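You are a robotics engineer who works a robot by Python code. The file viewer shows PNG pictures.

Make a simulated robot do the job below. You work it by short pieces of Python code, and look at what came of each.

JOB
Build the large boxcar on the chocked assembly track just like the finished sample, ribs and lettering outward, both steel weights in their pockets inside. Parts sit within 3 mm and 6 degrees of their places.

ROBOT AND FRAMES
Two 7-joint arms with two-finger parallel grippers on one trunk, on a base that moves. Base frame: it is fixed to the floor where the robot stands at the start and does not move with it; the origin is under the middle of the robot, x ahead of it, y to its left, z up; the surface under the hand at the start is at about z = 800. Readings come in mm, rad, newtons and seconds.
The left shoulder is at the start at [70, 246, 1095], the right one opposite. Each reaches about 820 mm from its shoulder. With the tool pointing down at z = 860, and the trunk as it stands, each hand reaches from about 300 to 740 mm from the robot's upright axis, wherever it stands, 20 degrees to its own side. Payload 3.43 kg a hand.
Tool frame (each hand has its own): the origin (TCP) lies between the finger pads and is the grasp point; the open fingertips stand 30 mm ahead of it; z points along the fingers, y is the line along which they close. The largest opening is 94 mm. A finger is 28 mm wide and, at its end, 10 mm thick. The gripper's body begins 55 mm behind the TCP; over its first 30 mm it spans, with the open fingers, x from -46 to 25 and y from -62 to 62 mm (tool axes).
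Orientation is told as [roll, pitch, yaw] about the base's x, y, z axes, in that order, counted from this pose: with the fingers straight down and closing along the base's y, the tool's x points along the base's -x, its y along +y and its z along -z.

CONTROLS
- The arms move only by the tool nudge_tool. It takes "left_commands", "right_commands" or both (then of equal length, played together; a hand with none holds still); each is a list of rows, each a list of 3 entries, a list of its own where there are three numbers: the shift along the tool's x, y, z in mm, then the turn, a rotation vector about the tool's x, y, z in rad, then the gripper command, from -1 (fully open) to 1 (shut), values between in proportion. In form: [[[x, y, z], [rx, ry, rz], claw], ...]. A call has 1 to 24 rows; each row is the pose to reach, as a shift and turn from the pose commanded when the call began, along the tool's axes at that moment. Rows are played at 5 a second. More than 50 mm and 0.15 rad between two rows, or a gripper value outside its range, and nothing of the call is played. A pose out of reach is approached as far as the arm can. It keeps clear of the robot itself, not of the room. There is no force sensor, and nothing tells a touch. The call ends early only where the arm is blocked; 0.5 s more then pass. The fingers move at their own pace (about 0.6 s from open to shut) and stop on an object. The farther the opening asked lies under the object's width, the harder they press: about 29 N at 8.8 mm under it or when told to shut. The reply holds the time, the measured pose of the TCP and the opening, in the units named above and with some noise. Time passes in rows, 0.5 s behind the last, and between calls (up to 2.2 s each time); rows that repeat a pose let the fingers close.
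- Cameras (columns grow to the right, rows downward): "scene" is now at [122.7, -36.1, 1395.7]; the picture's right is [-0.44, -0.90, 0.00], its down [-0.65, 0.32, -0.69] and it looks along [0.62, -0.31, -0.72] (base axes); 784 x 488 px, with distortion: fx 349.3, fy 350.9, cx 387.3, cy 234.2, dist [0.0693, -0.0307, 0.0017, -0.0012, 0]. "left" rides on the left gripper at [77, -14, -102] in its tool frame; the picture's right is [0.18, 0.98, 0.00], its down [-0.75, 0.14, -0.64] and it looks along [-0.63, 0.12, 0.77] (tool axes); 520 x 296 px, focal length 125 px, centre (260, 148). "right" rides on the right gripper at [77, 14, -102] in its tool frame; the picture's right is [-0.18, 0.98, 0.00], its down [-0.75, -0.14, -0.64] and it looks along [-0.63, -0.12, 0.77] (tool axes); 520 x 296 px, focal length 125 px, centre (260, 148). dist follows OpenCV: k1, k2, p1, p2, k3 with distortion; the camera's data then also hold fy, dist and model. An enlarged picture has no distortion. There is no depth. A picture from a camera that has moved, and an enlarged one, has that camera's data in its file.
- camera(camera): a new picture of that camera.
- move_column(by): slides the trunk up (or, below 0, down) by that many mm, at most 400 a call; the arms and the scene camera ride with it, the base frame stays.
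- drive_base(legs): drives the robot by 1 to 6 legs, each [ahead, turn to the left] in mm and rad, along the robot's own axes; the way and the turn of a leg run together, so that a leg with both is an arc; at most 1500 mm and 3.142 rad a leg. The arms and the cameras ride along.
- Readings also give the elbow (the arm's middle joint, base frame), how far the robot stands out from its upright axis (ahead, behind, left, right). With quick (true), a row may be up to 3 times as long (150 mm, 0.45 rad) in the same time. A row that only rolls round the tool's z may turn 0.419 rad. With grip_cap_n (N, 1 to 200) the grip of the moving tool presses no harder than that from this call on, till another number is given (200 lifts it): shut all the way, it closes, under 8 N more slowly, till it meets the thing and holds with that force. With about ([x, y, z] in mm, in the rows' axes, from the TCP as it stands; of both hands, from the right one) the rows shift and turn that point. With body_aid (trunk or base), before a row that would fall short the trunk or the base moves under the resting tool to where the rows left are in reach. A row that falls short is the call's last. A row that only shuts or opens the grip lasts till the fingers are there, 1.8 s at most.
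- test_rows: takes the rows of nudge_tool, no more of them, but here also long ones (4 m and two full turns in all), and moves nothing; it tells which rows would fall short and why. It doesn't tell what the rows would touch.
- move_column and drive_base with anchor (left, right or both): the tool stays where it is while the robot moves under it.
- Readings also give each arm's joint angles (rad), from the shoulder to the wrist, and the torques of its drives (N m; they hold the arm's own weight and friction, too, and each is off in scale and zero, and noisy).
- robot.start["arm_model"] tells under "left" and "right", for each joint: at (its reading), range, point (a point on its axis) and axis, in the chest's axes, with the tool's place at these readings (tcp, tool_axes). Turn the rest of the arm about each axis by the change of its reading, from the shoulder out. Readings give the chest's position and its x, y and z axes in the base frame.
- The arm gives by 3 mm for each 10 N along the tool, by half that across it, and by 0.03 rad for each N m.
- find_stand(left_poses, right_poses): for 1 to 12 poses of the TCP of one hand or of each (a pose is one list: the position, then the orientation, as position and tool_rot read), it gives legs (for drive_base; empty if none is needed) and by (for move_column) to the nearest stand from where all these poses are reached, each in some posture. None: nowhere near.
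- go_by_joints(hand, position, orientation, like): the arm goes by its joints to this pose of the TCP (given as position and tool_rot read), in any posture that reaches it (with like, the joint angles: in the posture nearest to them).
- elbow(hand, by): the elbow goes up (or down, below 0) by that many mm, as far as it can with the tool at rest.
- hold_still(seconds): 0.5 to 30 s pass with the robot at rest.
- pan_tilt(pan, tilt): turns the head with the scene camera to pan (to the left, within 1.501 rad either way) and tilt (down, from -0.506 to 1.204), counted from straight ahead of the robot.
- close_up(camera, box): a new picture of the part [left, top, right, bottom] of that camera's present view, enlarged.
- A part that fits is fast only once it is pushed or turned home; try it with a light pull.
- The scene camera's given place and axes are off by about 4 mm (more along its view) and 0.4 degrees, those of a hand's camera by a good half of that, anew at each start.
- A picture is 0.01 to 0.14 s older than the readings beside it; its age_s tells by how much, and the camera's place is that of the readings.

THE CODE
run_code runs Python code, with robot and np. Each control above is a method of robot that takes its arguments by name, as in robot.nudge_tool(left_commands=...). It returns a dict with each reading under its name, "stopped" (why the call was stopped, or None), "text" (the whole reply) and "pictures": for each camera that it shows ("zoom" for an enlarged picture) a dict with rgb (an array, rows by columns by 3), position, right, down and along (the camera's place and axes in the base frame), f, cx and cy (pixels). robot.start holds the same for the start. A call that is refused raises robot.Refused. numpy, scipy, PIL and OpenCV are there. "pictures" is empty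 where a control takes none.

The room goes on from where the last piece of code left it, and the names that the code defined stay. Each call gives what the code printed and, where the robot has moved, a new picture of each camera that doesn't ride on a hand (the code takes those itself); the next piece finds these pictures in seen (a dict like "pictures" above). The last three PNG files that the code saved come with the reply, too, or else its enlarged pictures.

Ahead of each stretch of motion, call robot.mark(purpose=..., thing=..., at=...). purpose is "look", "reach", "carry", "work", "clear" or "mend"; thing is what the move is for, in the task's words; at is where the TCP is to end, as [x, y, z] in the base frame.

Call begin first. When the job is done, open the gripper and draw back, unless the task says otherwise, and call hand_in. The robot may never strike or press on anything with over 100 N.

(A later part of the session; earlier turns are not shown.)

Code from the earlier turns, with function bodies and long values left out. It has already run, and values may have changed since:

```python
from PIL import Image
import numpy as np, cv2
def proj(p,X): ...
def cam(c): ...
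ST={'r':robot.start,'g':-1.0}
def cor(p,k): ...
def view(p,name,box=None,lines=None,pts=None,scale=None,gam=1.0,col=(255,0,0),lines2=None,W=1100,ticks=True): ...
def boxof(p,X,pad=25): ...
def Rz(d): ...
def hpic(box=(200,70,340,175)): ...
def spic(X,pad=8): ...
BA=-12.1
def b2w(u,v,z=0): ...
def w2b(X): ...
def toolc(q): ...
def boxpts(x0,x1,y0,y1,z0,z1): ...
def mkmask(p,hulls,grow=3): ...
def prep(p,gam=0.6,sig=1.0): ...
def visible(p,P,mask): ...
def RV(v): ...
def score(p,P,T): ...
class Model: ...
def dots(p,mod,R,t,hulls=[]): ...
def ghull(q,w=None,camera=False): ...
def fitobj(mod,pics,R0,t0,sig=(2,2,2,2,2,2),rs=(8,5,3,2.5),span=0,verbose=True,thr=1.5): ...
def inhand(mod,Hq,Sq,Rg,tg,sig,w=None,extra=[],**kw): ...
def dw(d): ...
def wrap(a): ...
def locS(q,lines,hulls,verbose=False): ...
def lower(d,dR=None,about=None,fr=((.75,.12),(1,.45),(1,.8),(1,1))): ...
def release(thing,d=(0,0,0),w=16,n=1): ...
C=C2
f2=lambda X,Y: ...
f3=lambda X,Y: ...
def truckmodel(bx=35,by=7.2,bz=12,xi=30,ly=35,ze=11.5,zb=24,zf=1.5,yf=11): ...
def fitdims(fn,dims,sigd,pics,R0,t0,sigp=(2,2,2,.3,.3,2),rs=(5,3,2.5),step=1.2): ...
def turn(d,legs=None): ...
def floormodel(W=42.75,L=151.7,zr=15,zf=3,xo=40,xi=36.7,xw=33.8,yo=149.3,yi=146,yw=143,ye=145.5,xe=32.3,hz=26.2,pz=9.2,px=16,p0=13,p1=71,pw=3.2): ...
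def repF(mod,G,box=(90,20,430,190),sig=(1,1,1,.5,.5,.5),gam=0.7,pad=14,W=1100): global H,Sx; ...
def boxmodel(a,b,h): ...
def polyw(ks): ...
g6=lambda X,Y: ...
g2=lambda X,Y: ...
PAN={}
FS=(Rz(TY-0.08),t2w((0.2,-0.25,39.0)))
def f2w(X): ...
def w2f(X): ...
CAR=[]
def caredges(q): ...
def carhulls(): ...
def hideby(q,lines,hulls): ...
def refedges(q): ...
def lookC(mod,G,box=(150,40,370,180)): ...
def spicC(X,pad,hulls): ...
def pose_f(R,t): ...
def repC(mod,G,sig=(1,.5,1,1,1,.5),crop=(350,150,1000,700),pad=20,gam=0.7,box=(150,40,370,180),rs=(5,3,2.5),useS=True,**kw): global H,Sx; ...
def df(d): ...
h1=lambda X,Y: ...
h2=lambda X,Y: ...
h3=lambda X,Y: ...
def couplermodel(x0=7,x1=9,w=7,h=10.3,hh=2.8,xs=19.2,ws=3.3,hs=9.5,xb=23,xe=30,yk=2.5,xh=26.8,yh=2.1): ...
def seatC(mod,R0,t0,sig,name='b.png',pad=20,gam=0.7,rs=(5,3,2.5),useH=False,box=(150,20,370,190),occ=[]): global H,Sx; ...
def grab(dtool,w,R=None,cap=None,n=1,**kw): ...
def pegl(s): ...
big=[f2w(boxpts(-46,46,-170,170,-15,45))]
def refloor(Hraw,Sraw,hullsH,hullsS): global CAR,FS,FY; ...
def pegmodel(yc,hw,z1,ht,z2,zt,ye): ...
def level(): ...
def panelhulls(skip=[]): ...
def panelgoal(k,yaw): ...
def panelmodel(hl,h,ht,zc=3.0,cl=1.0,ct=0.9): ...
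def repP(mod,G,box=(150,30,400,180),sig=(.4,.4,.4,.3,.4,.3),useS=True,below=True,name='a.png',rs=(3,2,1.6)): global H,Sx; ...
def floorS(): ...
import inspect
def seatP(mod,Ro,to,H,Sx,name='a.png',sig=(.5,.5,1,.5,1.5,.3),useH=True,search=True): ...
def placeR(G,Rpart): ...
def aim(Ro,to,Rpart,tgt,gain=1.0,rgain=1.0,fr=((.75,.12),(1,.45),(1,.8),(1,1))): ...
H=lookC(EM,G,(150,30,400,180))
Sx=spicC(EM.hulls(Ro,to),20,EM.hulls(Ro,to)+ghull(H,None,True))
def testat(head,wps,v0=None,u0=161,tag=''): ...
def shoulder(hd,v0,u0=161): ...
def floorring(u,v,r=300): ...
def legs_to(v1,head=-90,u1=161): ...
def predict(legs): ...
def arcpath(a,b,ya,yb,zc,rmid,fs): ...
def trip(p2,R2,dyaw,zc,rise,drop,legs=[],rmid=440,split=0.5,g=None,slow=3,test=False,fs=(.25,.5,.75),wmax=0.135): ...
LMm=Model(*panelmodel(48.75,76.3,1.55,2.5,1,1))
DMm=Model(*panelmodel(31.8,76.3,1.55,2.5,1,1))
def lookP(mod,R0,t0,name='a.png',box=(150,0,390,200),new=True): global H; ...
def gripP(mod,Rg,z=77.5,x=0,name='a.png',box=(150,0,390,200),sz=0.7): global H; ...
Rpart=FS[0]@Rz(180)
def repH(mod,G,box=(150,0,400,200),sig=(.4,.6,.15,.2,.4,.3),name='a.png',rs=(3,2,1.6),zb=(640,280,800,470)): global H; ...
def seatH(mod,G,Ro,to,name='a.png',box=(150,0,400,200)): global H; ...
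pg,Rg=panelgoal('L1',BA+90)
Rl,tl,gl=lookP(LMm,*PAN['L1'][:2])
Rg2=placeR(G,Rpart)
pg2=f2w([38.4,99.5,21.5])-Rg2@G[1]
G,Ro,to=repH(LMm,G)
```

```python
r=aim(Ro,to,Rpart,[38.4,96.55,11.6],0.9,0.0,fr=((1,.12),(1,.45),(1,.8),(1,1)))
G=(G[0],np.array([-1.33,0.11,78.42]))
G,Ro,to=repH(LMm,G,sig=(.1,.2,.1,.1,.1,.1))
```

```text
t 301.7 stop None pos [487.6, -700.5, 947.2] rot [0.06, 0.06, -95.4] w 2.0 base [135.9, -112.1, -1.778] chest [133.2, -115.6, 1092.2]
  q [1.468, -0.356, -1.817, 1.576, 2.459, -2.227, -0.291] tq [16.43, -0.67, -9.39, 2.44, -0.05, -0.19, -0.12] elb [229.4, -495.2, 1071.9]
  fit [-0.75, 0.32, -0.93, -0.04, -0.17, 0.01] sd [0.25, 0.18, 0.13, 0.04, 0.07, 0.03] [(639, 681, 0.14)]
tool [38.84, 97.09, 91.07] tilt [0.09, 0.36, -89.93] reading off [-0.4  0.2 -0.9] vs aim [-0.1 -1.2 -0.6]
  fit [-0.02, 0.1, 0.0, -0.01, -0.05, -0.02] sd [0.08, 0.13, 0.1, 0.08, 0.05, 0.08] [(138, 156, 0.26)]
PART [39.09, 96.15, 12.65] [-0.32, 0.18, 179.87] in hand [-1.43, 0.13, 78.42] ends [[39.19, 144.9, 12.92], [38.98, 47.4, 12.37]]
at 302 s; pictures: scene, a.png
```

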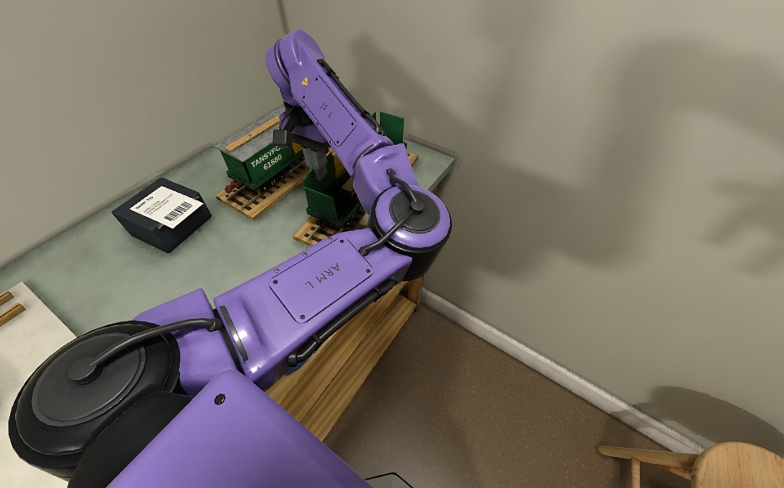

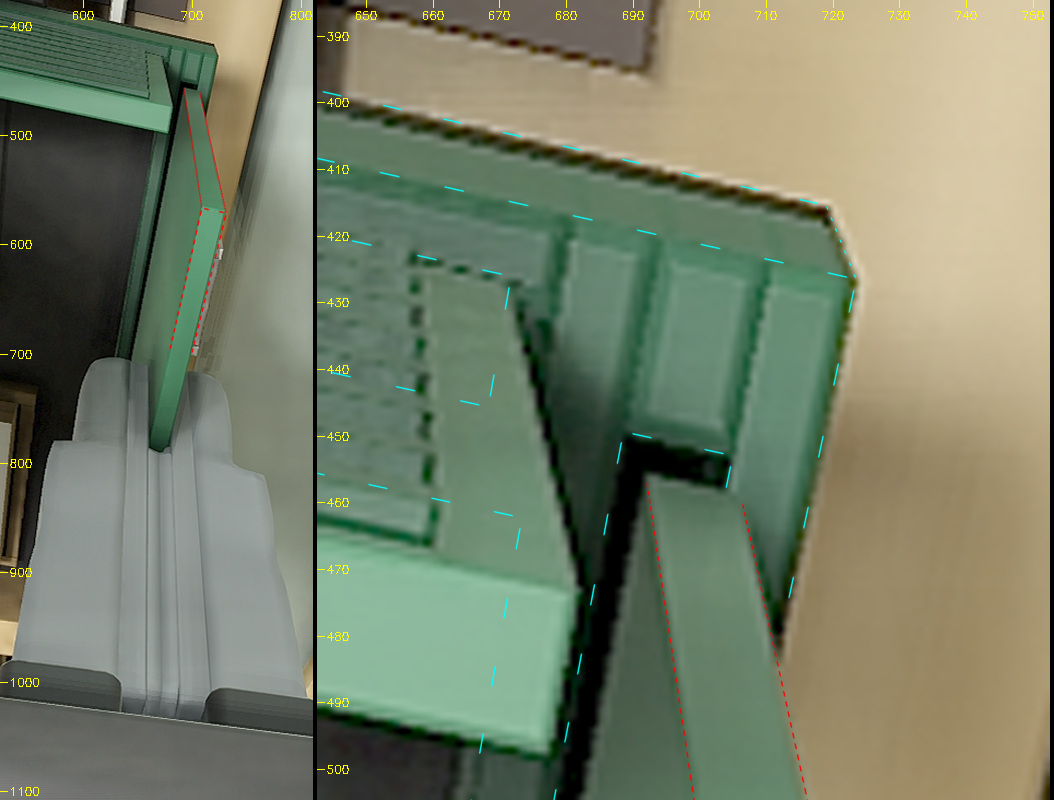

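```python
robot.mark(purpose='work',thing='ladder panel',at=(ST['cp']+[0,0,-9.5]).tolist())
r=lower(df([-0.5,0.3,-4.0]),fr=((1,.15),(1,.5),(1,.85),(1,1)))
G,Ro,to=repH(LMm,G,sig=(.1,.2,.1,.1,.1,.1))
```

```text
t 302.9 stop None pos [488.0, -697.4, 943.6] rot [-0.06, -0.4, -95.34] w 2.0 base [135.9, -112.1, -1.778] chest [133.1, -115.6, 1092.2]
  q [1.459, -0.36, -1.813, 1.59, 2.464, -2.213, -0.307] tq [15.71, -0.31, -10.19, 2.33, -0.09, -0.05, -0.05] elb [229.7, -493.9, 1068.5]
  fit [-2.04, 0.65, -0.22, 0.01, -0.61, 0.17] sd [0.27, 0.25, 0.14, 0.06, 0.07, 0.03] [(569, 628, 0.25)]
tool [38.28, 98.16, 87.45] tilt [0.44, -0.12, -89.91] reading off [-1.   0.7 -0.2] vs aim [-0.2 -0.4 -0.2]
  fit [0.0, 0.06, -0.0, 0.01, -0.03, -0.0] sd [0.08, 0.13, 0.1, 0.08, 0.05, 0.08] [(135, 150, 0.27)]
PART [39.02, 96.5, 9.03] [0.16, 0.5, 179.89] in hand [-1.5, 0.13, 78.42] ends [[39.11, 145.25, 8.89], [38.93, 47.75, 9.17]]
at 303 s; pictures: scene, a.png
```

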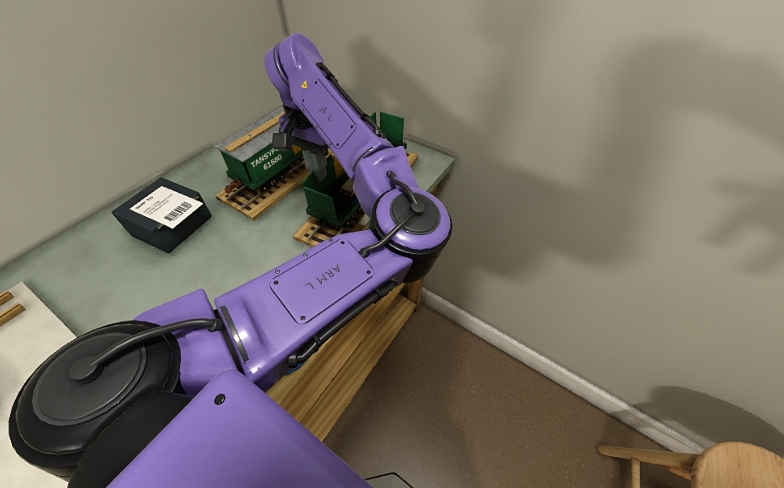

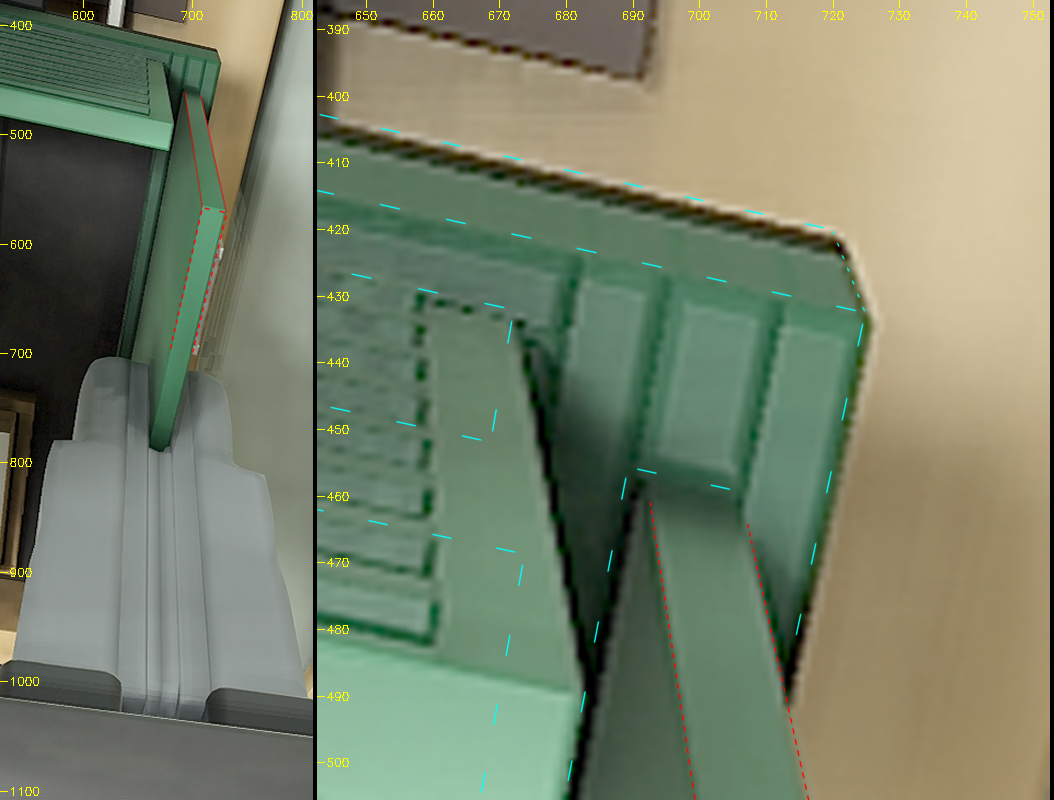

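```python
r=lower(df([-0.35,0.1,-6.0]),fr=((1,.3),(1,.7),(1,.95),(1,1)))
G,Ro,to=repH(LMm,G,sig=(.1,.2,.1,.1,.1,.1))
```

```text
t 304.0 stop None pos [486.9, -696.2, 938.1] rot [0.29, -0.34, -95.34] w 2.0 base [135.9, -112.1, -1.778] chest [133.0, -115.5, 1092.2]
  q [1.449, -0.363, -1.812, 1.592, 2.463, -2.201, -0.312] tq [14.84, -0.53, -8.6, 1.87, -0.12, -0.22, -0.02] elb [231.2, -491.7, 1068.2]
  fit [-1.56, 0.43, -0.2, 0.04, -0.58, 0.08] sd [0.26, 0.23, 0.12, 0.06, 0.07, 0.03] [(577, 644, 0.23)]
tool [37.71, 98.2, 82.51] tilt [0.77, 0.02, -89.88] reading off [-0.5  0.5 -0.2] vs aim [-0.4 -0.5  0.9]
  fit [-0.02, -0.02, -0.01, 0.0, 0.02, -0.02] sd [0.08, 0.13, 0.1, 0.09, 0.06, 0.08] [(133, 142, 0.25)]
PART [38.9, 96.75, 4.09] [0.03, 0.85, 179.9] in hand [-1.48, 0.14, 78.43] ends [[38.99, 145.5, 4.06], [38.82, 48.0, 4.11]]
at 304 s; pictures: scene, a.png
```

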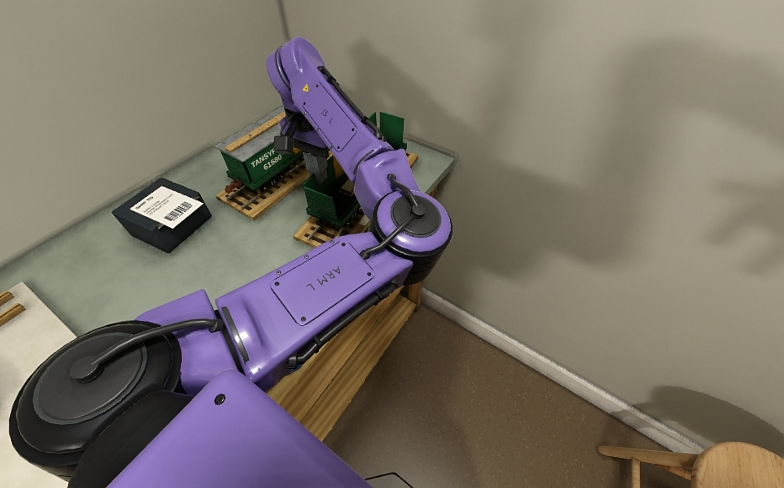

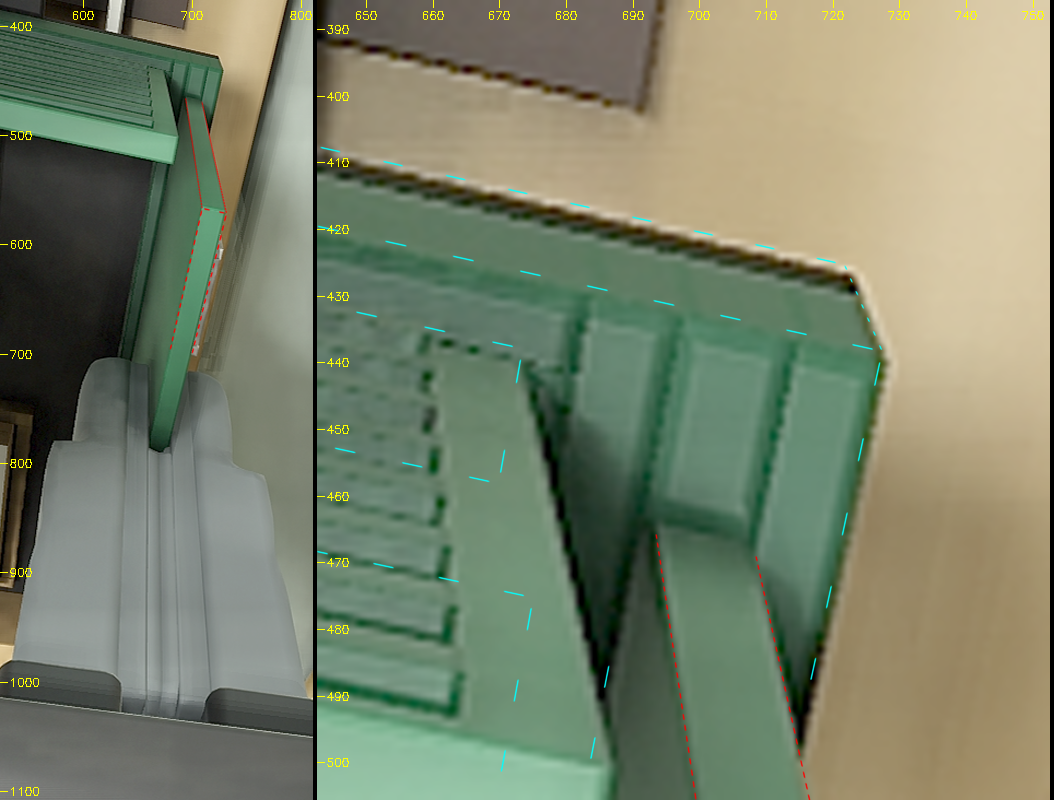

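```python
r=release('ladder panel',w=20)
RFL,tFL=seatH(LMm,G,Ro,to); HFL=H
pg,Rg=panelgoal('L2',BA-90); lg=legs_to(25)
trip(pg,Rg,0,1005,55,62,lg,test=True)
```

```text
t 304.6 stop None pos [488.9, -698.3, 937.4] rot [0.34, -0.23, -95.34] w 20.0 base [135.9, -112.1, -1.778] chest [133.3, -115.8, 1092.2]
  q [1.447, -0.365, -1.812, 1.592, 2.461, -2.199, -0.312] tq [16.0, -1.03, -9.56, 2.4, 0.08, -0.18, -0.12] elb [231.2, -491.7, 1068.2]
  fit [-2.91, -0.2, 0.75, -0.04, -0.51, 0.05] sd [0.27, 0.16, 0.11, 0.04, 0.07, 0.02] [(591, 650, 0.2)]
tool [38.13, 98.2, 81.09] tilt [0.66, 0.05, -89.87] reading off [-2.  -0.3  0.8] vs aim [ 0.  -0.5 -0.5]
  fit [0.21, 0.44, 0.01, -0.09, -0.14, 0.0] sd [0.09, 0.34, 0.3, 0.18, 0.07, 0.07] [(174, 233, 0.23)]
SEAT [39.15, 96.31, 4.1] [-0.06, 3.96, 179.9] top [33.9, 96.24, 79.91]
way [[623.0, -580.0, 992.0], [721.0, -450.0, 1005.0], [806.0, -327.0, 1005.0], [805.0, -219.0, 1005.0], [881.0, -75.0, 1005.0]] -> [951. 114. 890.] legs [[-110.29, -0.0]]
every row is in reach
at 305 s; pictures: scene, a.png
```

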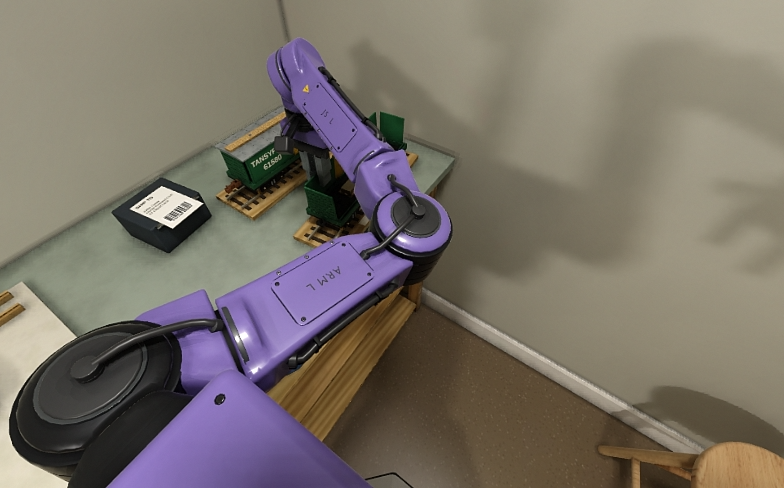

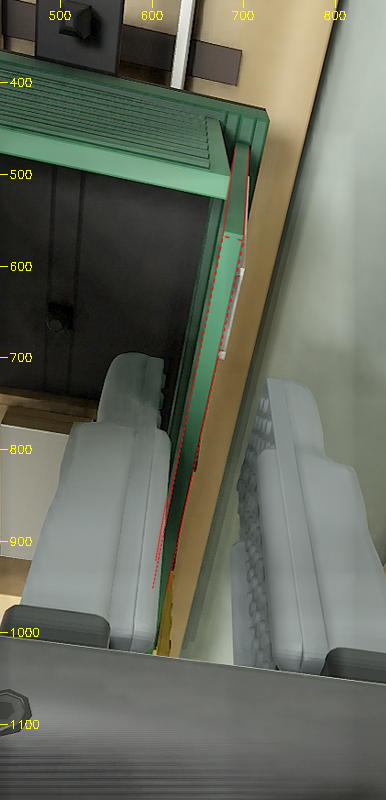

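```python
CAR.append((LMm,RFL,tFL))
print(list(C.keys()))
rb=[b2w(u,v,z) for u in (735,845) for v in (-25,310) for z in (811,850)]
ims=[]
for k in C:
    p=C[k]; uv=proj(p,np.array(rb)); h_,w_=p['rgb'].shape[:2]
    print(k,w2b(p['position']).round(),p['f'],uv.min(0).round(),uv.max(0).round(),(w_,h_))
```

```text
['MS0', 'ML0', 'ML1', 'MS0b', 'MR0', 'MS3', 'MS4', 'ML3', 'ML2', 'MS2w', 'MS5', 'MS2', 'ML5', 'MS8', 'MS6', 'MS9']
MS0 [ 123.  -14. 1396.] 2095.8 [163. 289.] [1113.  690.] (1544, 1304)
ML0 [ 482.  108. 1198.] 751.2 [279. 690.] [ 862. 1021.] (1140, 1080)
ML1 [ 502.  129. 1030.] 751.2 [352. 923.] [1232. 1231.] (1800, 1080)
MS0b [ 123.  -14. 1396.] 2095.8 [-1381.   495.] [-431.  896.] (1798, 1009)
MR0 [ 413. -328. 1171.] 751.2 [1619.  469.] [2242.  627.] (1020, 780)
MS3 [  61. -108. 1396.] 2095.8 [-4210.  1765.] [-950. 4376.] (1328, 976)
MS4 [ 222. -378. 1392.] 2095.8 [-4194.  1456.] [-1490.  3280.] (1359, 1273)
ML3 [ 447. -763. 1063.] 751.2 [1514.  820.] [2124.  996.] (1680, 840)
ML2 [ 492.  280. 1064.] 751.2 [-1186.  -104.] [ 5248. 11475.] (1740, 1110)
MS2w [ 123.  -14. 1396.] 2095.8 [ 808. -675.] [1758. -273.] (509, 377)
MS5 [ 269. -222. 1392.] 2095.8 [442. 238.] [1290.  827.] (1710, 1442)
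MS2 [ 123.  -14. 1396.] 2095.8 [163. 289.] [1113.  691.] (1544, 1304)
ML5 [ 572.   52. 1069.] 751.2 [-57. 141.] [860. 909.] (1800, 960)
MS8 [ 262. -209. 1392.] 2095.8 [215. -40.] [1067.  600.] (1099, 655)
MS6 [ 270. -222. 1392.] 2095.8 [  0. 213.] [848. 803.] (1275, 859)
MS9 [ 271. -225. 1392.] 2095.8 [ -1. 183.] [848. 761.] (1241, 1391)
at 305 s; pictures: none, as the robot has not moved
```

```python
ims=[]
for k in ('ML1','ML5','MS9'):
    p=C[k]; uv=proj(p,np.array(rb)); ims.append(view(p,None,(*uv.min(0),*uv.max(0)),W=1300,gam=0.5))
view(C['ML1'],'a.png',(340,900,1260,1080),W=1500,gam=0.5)
Image.fromarray(ims[1]).save('b.png'); Image.fromarray(ims[2]).save('c.png')
```

```text
at 305 s; pictures: a.png, b.png, c.png
```

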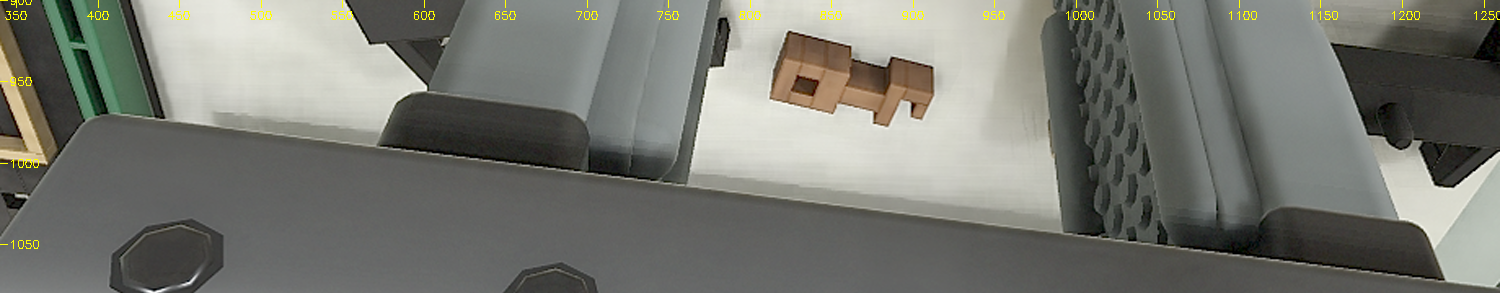

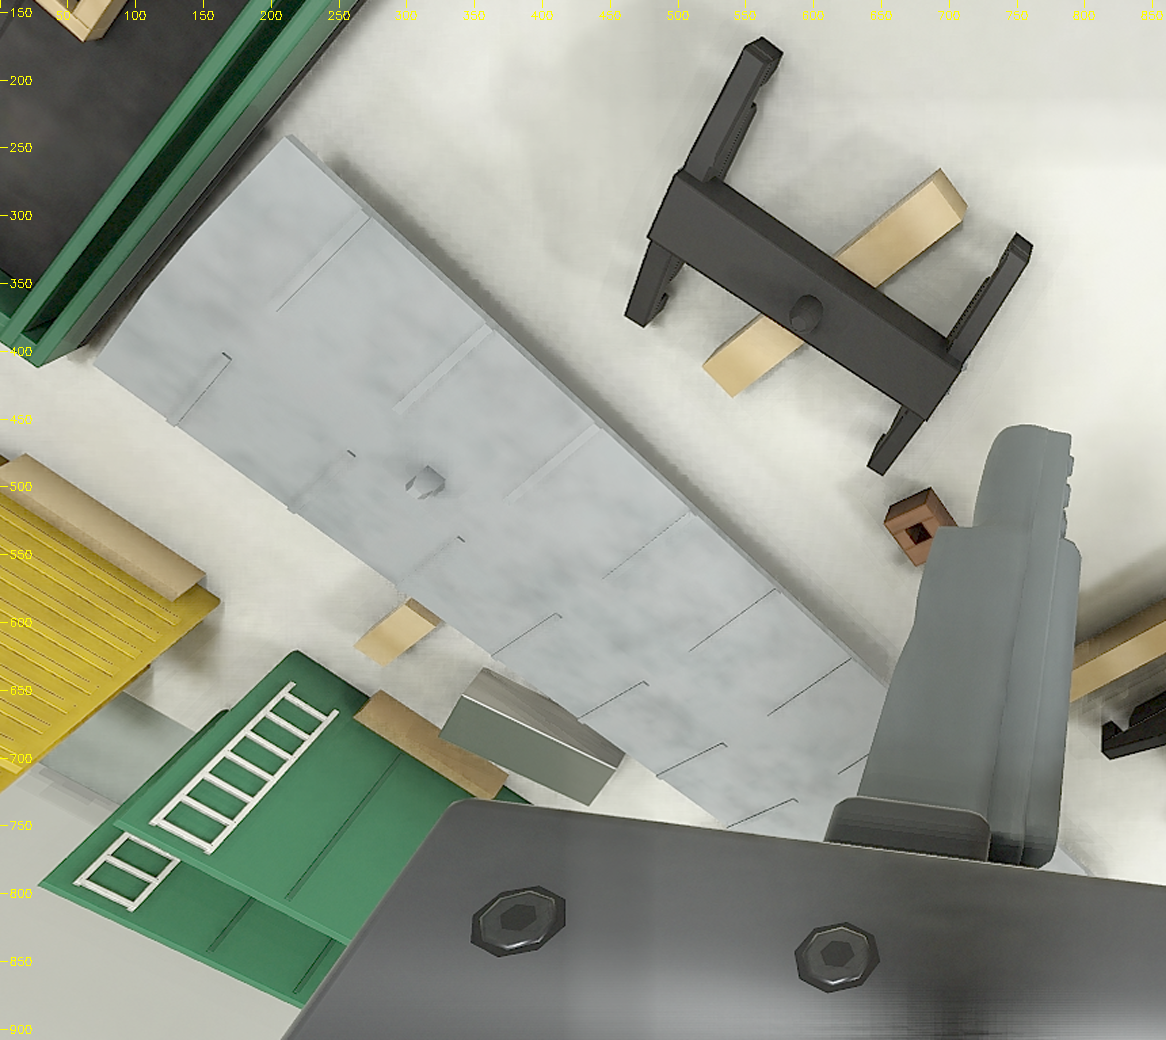

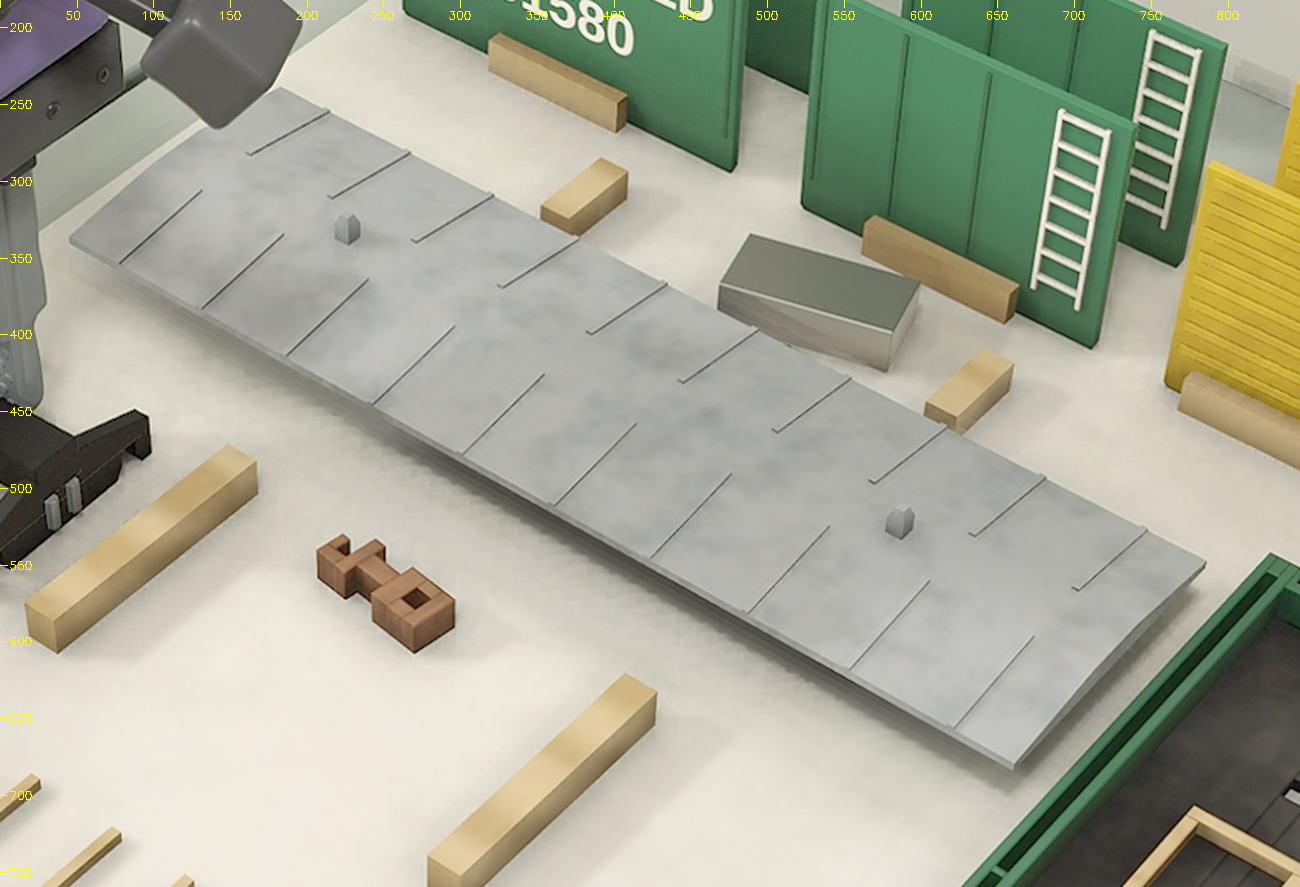

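```python
robot.mark(purpose='reach',thing='second ladder panel',at=pg.tolist())
r=trip(pg,Rg,0,1005,55,62,lg)
Rl,tl,gl=lookP(LMm,*PAN['L2'][:2])
```

```text
t 307.2 stop None pos [717.3, -489.9, 1005.2] rot [-0.06, 0.06, -98.66] w 20.0 base [135.9, -112.1, -1.778] chest [133.7, -115.9, 1094.9]
  q [1.595, 0.23, -1.838, 1.73, 2.346, -2.304, -1.07] tq [9.76, -1.04, -9.36, 0.63, 0.07, -0.16, -0.12] elb [394.9, -524.2, 1108.6]
t 308.8 stop None pos [740.6, -380.3, 1005.1] rot [0.0, 0.17, -98.72] w 20.0 base [154.2, -6.9, -1.786] chest [157.8, -4.8, 1094.3]
  q [1.593, 0.229, -1.838, 1.73, 2.346, -2.304, -1.07] tq [9.96, -1.01, -9.43, 0.9, 0.05, -0.21, -0.12] elb [416.8, -410.8, 1105.7]
  bench u,v [155.3  28.4] heading -90.03
  reading - aim [-1.4 -0.8  0.1]
rows 15
t 312.2 stop None pos [951.8, -87.9, 888.6] rot [-0.06, 0.11, -101.81] w 20.0 base [154.2, -7.0, -1.786] chest [158.5, -4.6, 1095.7]
  q [1.45, 1.285, -1.456, 1.04, 2.203, -1.887, -1.717] tq [-3.43, 0.94, -8.2, 1.56, -0.06, -0.13, -0.11] elb [652.5, -236.1, 1089.5]
search [ 3.5  1.  -1.   1. ]
  fit [-0.17, 1.22, 0.53, -0.08, 0.17, 0.2] sd [0.07, 0.34, 1.14, 0.25, 0.07, 0.06] [(213, 379, 0.58)]
foot in tool [4.65, 3.03, 76.15] top [4.98, -0.65, 0.24] yaw off -0.94 tool vs aim [ 0.1 -2.7 -1.2]
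at 312 s; pictures: scene, a.png
```

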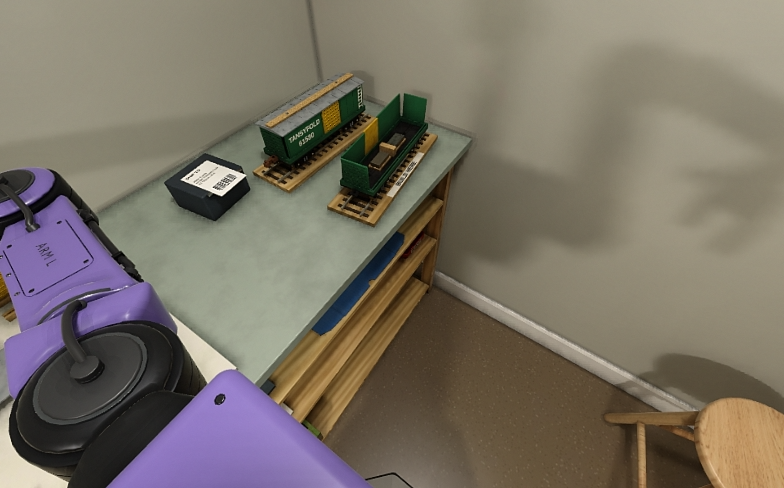

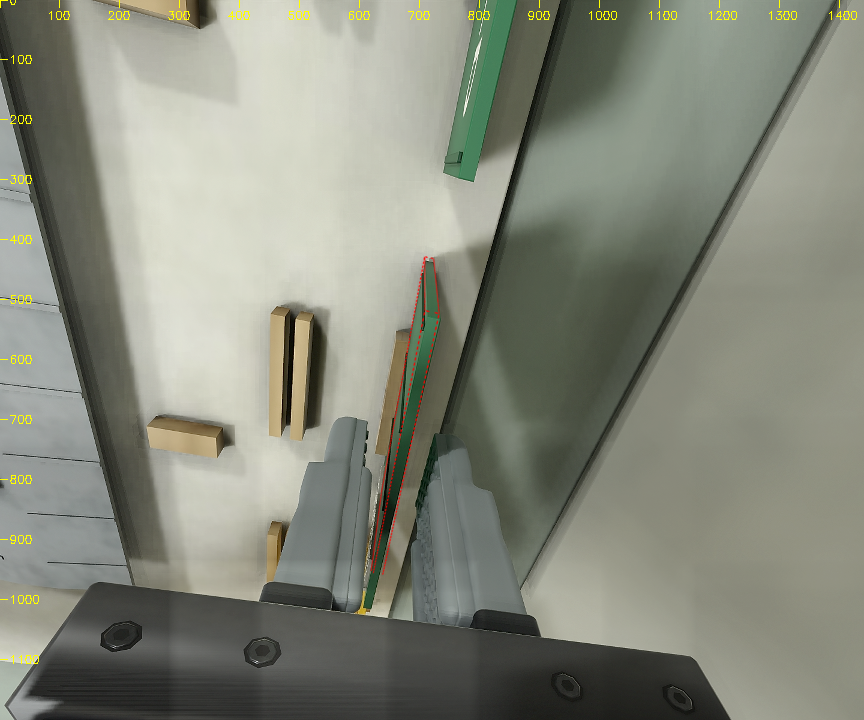

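```python
def lookP2(mod,R0,t0,name='a.png',box=(150,0,390,200),new=True,zt=1.0):
    global H
    if new: H=hpic(box); H['w']=ST['r']['left_gripper_width']
    t0=t0-[0,0,zt]
    prep(H); v=mod.vis(H,R0,t0); P,T=mod.P[v],mod.T[v]; v=visible(H,P@R0.T+t0,mkmask(H,ghull(H),8)); P,T=P[v],T[v]
    b=max((score(H,P@(R0@RV([0,a,0])).T+t0+R0@[x,y,0],T@R0.T),x,y,a) for x in np.arange(-5,5.1,.33) for y in np.arange(-4,4.1,.67) for a in (-1,-.5,0,.5,1))
    _,x,y,a=b; print('search',np.round(b[1:],1))
    R,t=fitobj(mod,[(H,ghull(H))],R0@RV([0,a,0]),t0+R0@[x,y,0],sig=(1,1.5,.3,.1,.7,.2),rs=(3,2))
    g=H['R'].T@(t-H['t']); top=H['R'].T@(t+R@[0,0,76]-H['t'])
    print('foot in tool',np.round(g,2).tolist(),'top',top.round(2).tolist(),'yaw off',round(wrap(np.degrees(np.arctan2(*(H['R'].T@R[:,1])[[1,0]]))+90)%180-90,2))
    view(H,name,(500,300,900,1060),dots(H,mod,R,t,ghull(H)),W=1200,gam=0.6); return R,t,g
Rl,tl,gl=lookP2(LMm,*PAN['L2'][:2],new=False)
floorS()
q=spic([f2w(boxpts(-46,46,-170,170,-39,85))],8); view(q,'b.png',W=1100,gam=0.6)
```

```text
search [ 2.9  0.7 -0.5]
  fit [-0.09, 0.14, -0.12, -0.02, -0.03, 0.02] sd [0.05, 0.15, 0.29, 0.09, 0.04, 0.04] [(328, 382, 0.22)]
foot in tool [3.26, 2.58, 77.81] top [3.51, -0.71, 1.88] yaw off 0.23
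floor moved [0.1, -0.1, 0.06] [0.01, 0.03, -0.17]
at 312 s; pictures: a.png, b.png
```

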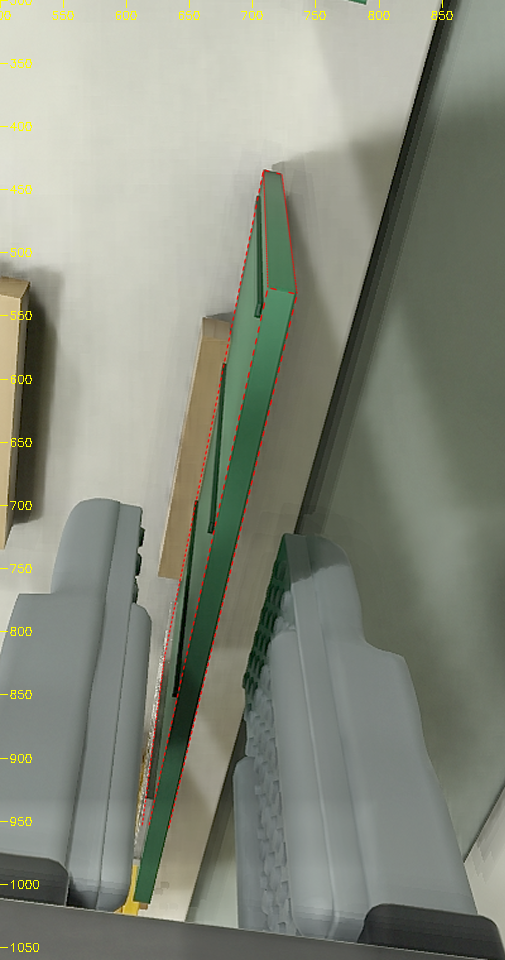

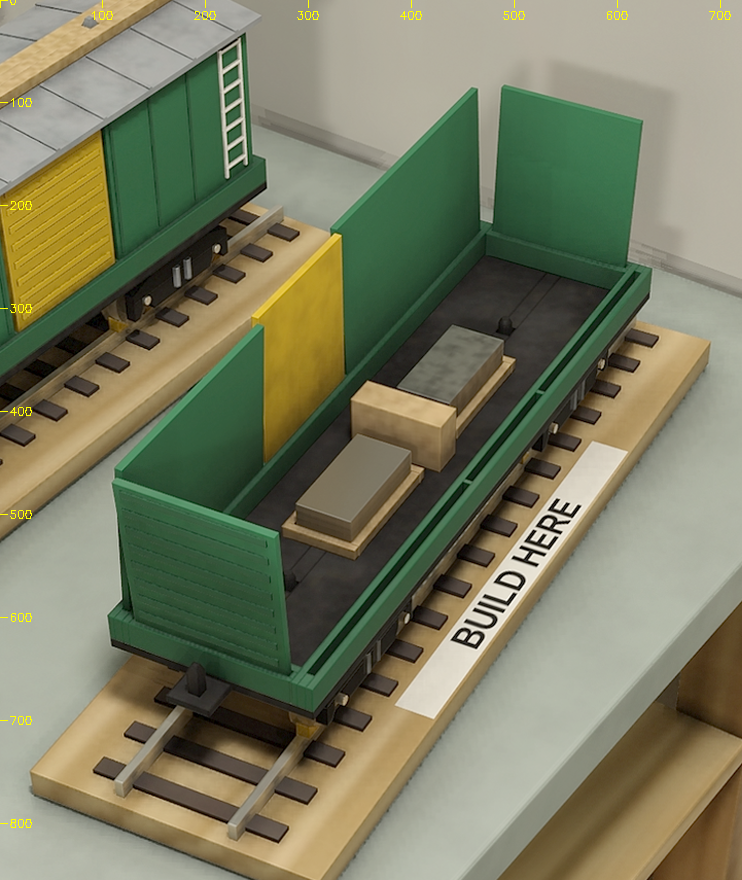

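```python
Hq=cor(cam('left'),'L'); Hq['t'],Hq['R']=toolc(Hq)
refloor(None,spic(big,10),[],ghull(Hq,None,True))
def wallcheck(names=None,name='b.png',update=True,extra=[]):
    global Sx
    Hq=cor(cam('left'),'L'); Hq['t'],Hq['R']=toolc(Hq); hl=ghull(Hq,None,True)+extra
    q=spic([f2w(boxpts(-46,46,-170,170,-39,100))]+[big],8); q=locS(q,refedges(q),hl+carhulls()); Sx=q; L_=[]
    for i,(mod,R_,t_) in enumerate(CAR):
        if np.ptp(mod.P[:,2])<50: continue
        keep=mod.P[:,2]>13; m2=Model(mod.lines,mod.solids); m2.P,m2.T=mod.P[keep],mod.T[keep]
        dq=np.linalg.norm(t_-q['position']); oc=[h for j,(mm,Rj,tj) in enumerate(CAR) if j!=i and np.ptp(mm.P[:,2])>50 and np.linalg.norm(tj-q['position'])<dq for h in mm.hulls(Rj,tj)]
        R2,t2=fitobj(m2,[(q,hl+oc)],R_,t_,sig=(.15,.4,1,.1,1.5,.1),rs=(4,3,2),verbose=False)
        print(i,'foot',w2f(t2).round(2).tolist(),'top',w2f(t2+R2@[0,0,76]).round(2).tolist(),'lean in',round(np.degrees(np.arcsin(-(FS[0].T@R2)[2,0])),2))
        L_+=list(dots(q,m2,R2,t2,hl+oc))
        if update: CAR[i]=(mod,R2,t2)
    view(q,name,boxof(q,[f2w(boxpts(-46,46,-170,170,-10,85))],10),L_,W=1300,gam=0.6)
wallcheck()
```

```text
fit [0.16, -0.05, 0.0, 0.0, 0.0, -0.18] sd [0.04, 0.13, 0.05, 0.03, 0.03, 0.02] [(815, 858, 0.08)]
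floor on track [0.65, 0.25, 39.14] -0.6
Traceback (most recent call last):
  File "code152", line 16, in <module>
    wallcheck()
    ~~~~~~~~~^^
  File "code152", line 6, in wallcheck
    q=spic([f2w(boxpts(-46,46,-170,170,-39,100))]+[big],8); q=locS(q,refedges(q),hl+carhulls()); Sx=q; L_=[]
  File "code19", line 13, in spic
    b=cam('scene'); p=mosaic('scene',boxof(cor(b,'S'),X,pad)); q=cor(p,'S'); q['raw']=p; return q
                                     ~~~~~^^^^^^^^^^^^^^^^^^
  File "code17", line 29, in boxof
    uv=proj(p,np.vstack(X)); return np.r_[uv.min(0)-pad,uv.max(0)+pad]
              ~~~~~~~~~^^^
ValueError: all the input arrays must have same number of dimensions, but the array at index 0 has 2 dimension(s) and the array at index 1 has 3 dimension(s)
at 312 s; pictures: 2353_zoom.png, 2354_zoom.png, 2355_zoom.png
```

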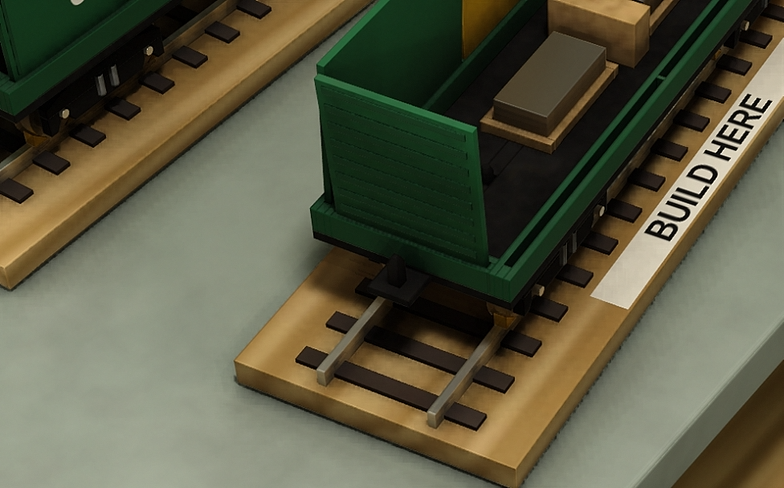

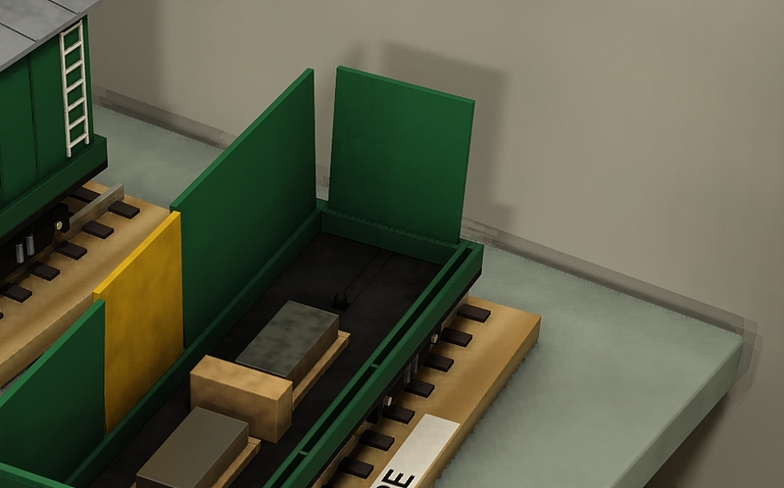

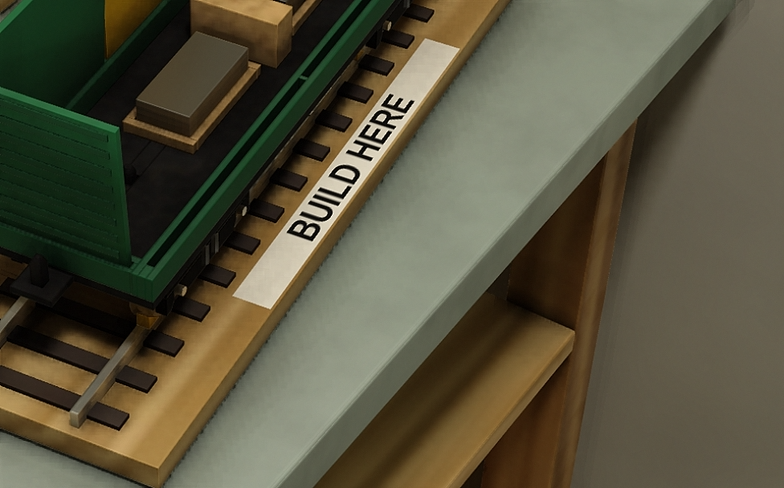

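```python
src=inspect.getsource(wallcheck).replace("+[big],8)","+list(big),8)"); exec(src)
wallcheck()
```

```text
3 foot [0.29, 147.14, 4.67] top [0.08, 152.17, 80.51] lean in -3.8
4 foot [0.15, -147.12, 3.91] top [0.51, -151.96, 79.75] lean in -3.65
5 foot [38.21, -83.01, 3.35] top [42.25, -83.13, 79.24] lean in -3.04
6 foot [38.7, 13.59, 0.39] top [38.18, 13.78, 76.38] lean in 0.39
7 foot [39.26, 96.64, 3.13] top [34.92, 96.6, 79.0] lean in 3.27
at 312 s; pictures: b.png
```

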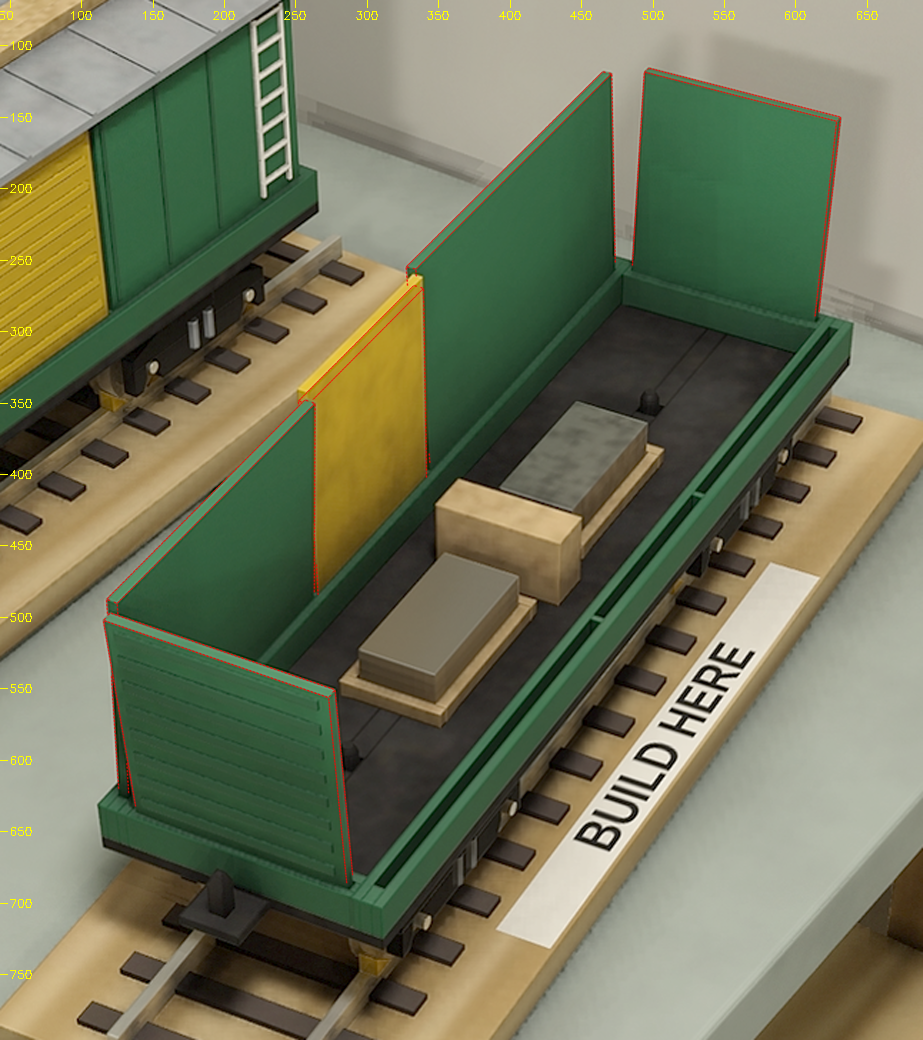

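```python
CAR[6]=(DMm,FS[0]@Rz(180),f2w([38.5,13.3,3.2]))
r=grab((1.5,2.3,0),14,R=Rg)
G=gripP(LMm,Rg,78.0,2,sz=0.2)
G=(Rg.T@Rz(BA),np.array([G[1][0],0.1,G[1][2]]))
Rpart=FS[0].copy(); Rg2=placeR(G,Rpart); pg2=f2w([-38.4,-96.0,21.5])-Rg2@G[1]; lg=legs_to(-205)
trip(pg2,Rg2,0,1055,70,85,lg,test=True)
```

```text
t 312.8 stop None pos [954.9, -87.5, 888.8] rot [0.0, 0.06, -102.33] w 1.9 base [154.2, -7.0, -1.786] chest [158.4, -4.4, 1095.7]
  q [1.449, 1.299, -1.452, 1.018, 2.199, -1.885, -1.717] tq [-3.04, 1.9, -7.97, 1.07, -0.07, -0.15, -0.05] elb [651.5, -232.3, 1086.3]
  fit [0.12, -1.11, -0.01, -0.15, -0.12, -0.13] sd [0.09, 0.29, 0.2, 0.2, 0.06, 0.17] [(137, 208, 0.15)]
  in hand [0.89, 0.12, 78.01] [-0.15, -0.12, -0.13]
way [[953.0, 116.0, 960.0], [873.0, -91.0, 1055.0], [791.0, -247.0, 1055.0], [791.0, -481.0, 1055.0], [695.0, -623.0, 1055.0]] -> [ 569. -783.  956.] legs [[233.9, 0.0]]
every row is in reach
at 313 s; pictures: scene, a.png
```

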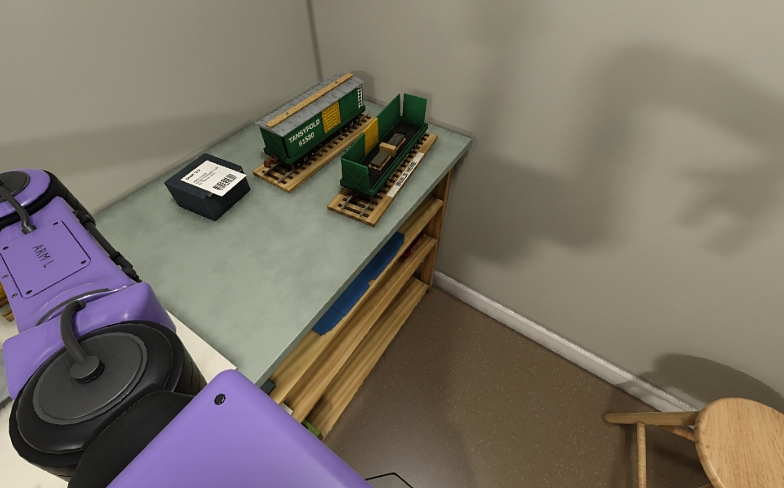

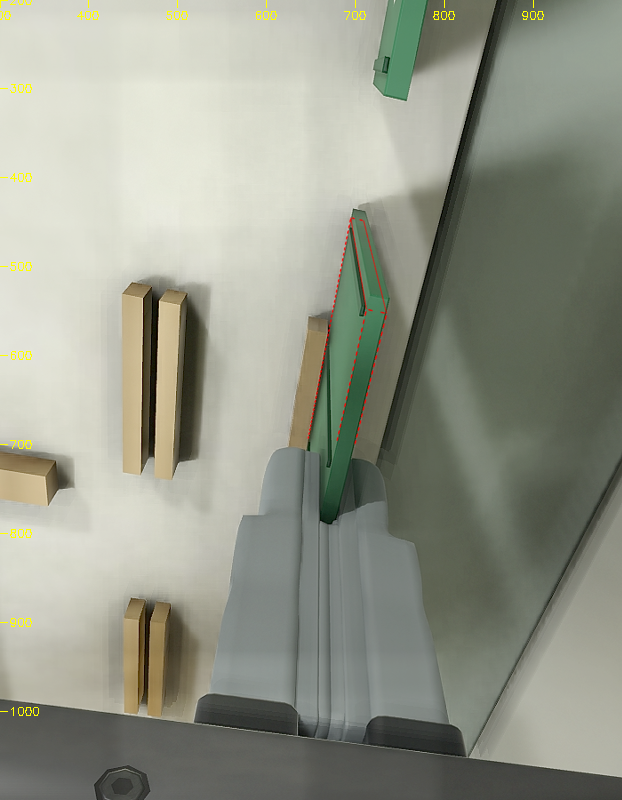

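```python
def gripP(mod,Rg,z=78.2,name='a.png',box=(150,0,390,200),new=True):
    global H
    if new: H=hpic(box); H['w']=ST['r']['left_gripper_width']
    prep(H); R0_=Rg.T@Rz(BA); Rw=H['R']@R0_; t0_=H['t']+H['R']@[0,0.1,z]
    v=mod.vis(H,Rw,t0_); P,T=mod.P[v],mod.T[v]; v=visible(H,P@Rw.T+t0_,mkmask(H,ghull(H),8)); P,T=P[v],T[v]
    x=max((score(H,P@Rw.T+t0_+H['R']@[x,y,0],T@Rw.T),x) for x in np.arange(-7,7.1,.25) for y in (-.4,0,.4))[1]
    G=inhand(mod,H,None,R0_,(x,0.1,z),sig=(.5,.7,.15,.2,.5,.4),rs=(3,2))
    Ro,to=H['R']@G[0],H['t']+H['R']@G[1]
    view(H,name,(500,300,900,900),dots(H,mod,Ro,to,ghull(H)),W=1000,gam=0.6); return (R0_,np.array([G[1][0],0.1,z]))
G=gripP(LMm,Rg,78.1,new=False,name='b.png')
Rg2=placeR(G,Rpart); pg2=f2w([-38.4,-96.0,21.5])-Rg2@G[1]
robot.mark(purpose='carry',thing='second ladder panel',at=pg2.tolist())
r=trip(pg2,Rg2,0,1055,100,85,lg)
G,Ro,to=repH(LMm,G,sig=(.4,.5,.15,.3,.4,.3))
```

```text
fit [0.02, -0.13, -0.01, -0.14, -0.12, -0.18] sd [0.09, 0.14, 0.15, 0.11, 0.05, 0.13] [(194, 212, 0.16)]
  in hand [2.87, 0.12, 78.11] [-0.14, -0.12, -0.18]
t 316.2 stop None pos [720.9, -406.9, 1053.7] rot [0.11, 0.17, -99.01] w 1.9 base [154.2, -7.0, -1.786] chest [157.2, -4.6, 1092.9]
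  q [1.744, 0.161, -1.887, 1.663, 2.217, -2.318, -0.972] tq [11.44, -3.02, -9.22, -0.52, -0.02, -0.22, -0.05] elb [395.7, -412.9, 1149.8]
t 318.3 stop None pos [674.4, -633.1, 1053.2] rot [0.06, 0.11, -98.49] w 1.9 base [105.1, -232.3, -1.778] chest [108.4, -232.1, 1093.4]
  q [1.749, 0.161, -1.885, 1.665, 2.215, -2.316, -0.969] tq [10.6, -2.85, -9.7, -0.44, -0.08, -0.24, -0.04] elb [350.6, -639.9, 1148.6]
  bench u,v [ 154.6 -204.2] heading -89.8
  reading - aim [ 0.6 -0.2 -1.8]
rows 16
t 321.9 stop None pos [392.9, -886.8, 956.6] rot [0.23, -0.17, -95.86] w 1.9 base [105.2, -232.2, -1.778] chest [109.7, -231.4, 1093.6]
  q [1.639, -0.365, -1.623, 1.258, 2.217, -2.04, -0.106] tq [17.82, -0.63, -9.03, 0.53, -0.01, -0.13, -0.07] elb [203.5, -608.4, 1115.6]
  fit [-0.77, 1.12, 0.18, -0.14, -0.23, 0.02] sd [0.18, 0.38, 0.24, 0.12, 0.05, 0.03] [(539, 589, 0.14)]
tool [-38.74, -97.31, 99.94] tilt [0.27, 0.04, -90.12] reading off [-0.4  0.9  0.2] vs aim [-0.2  1.6  0.3]
  fit [-0.03, -0.03, -0.01, -0.21, -0.1, -0.12] sd [0.07, 0.15, 0.15, 0.12, 0.05, 0.12] [(201, 212, 0.09)]
PART [-38.29, -94.42, 21.83] [-0.17, -0.37, -0.25] in hand [2.84, 0.07, 78.11] ends [[-38.5, -143.17, 21.98], [-38.08, -45.67, 21.69]]
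at 322 s; pictures: scene, b.png, a.png
```

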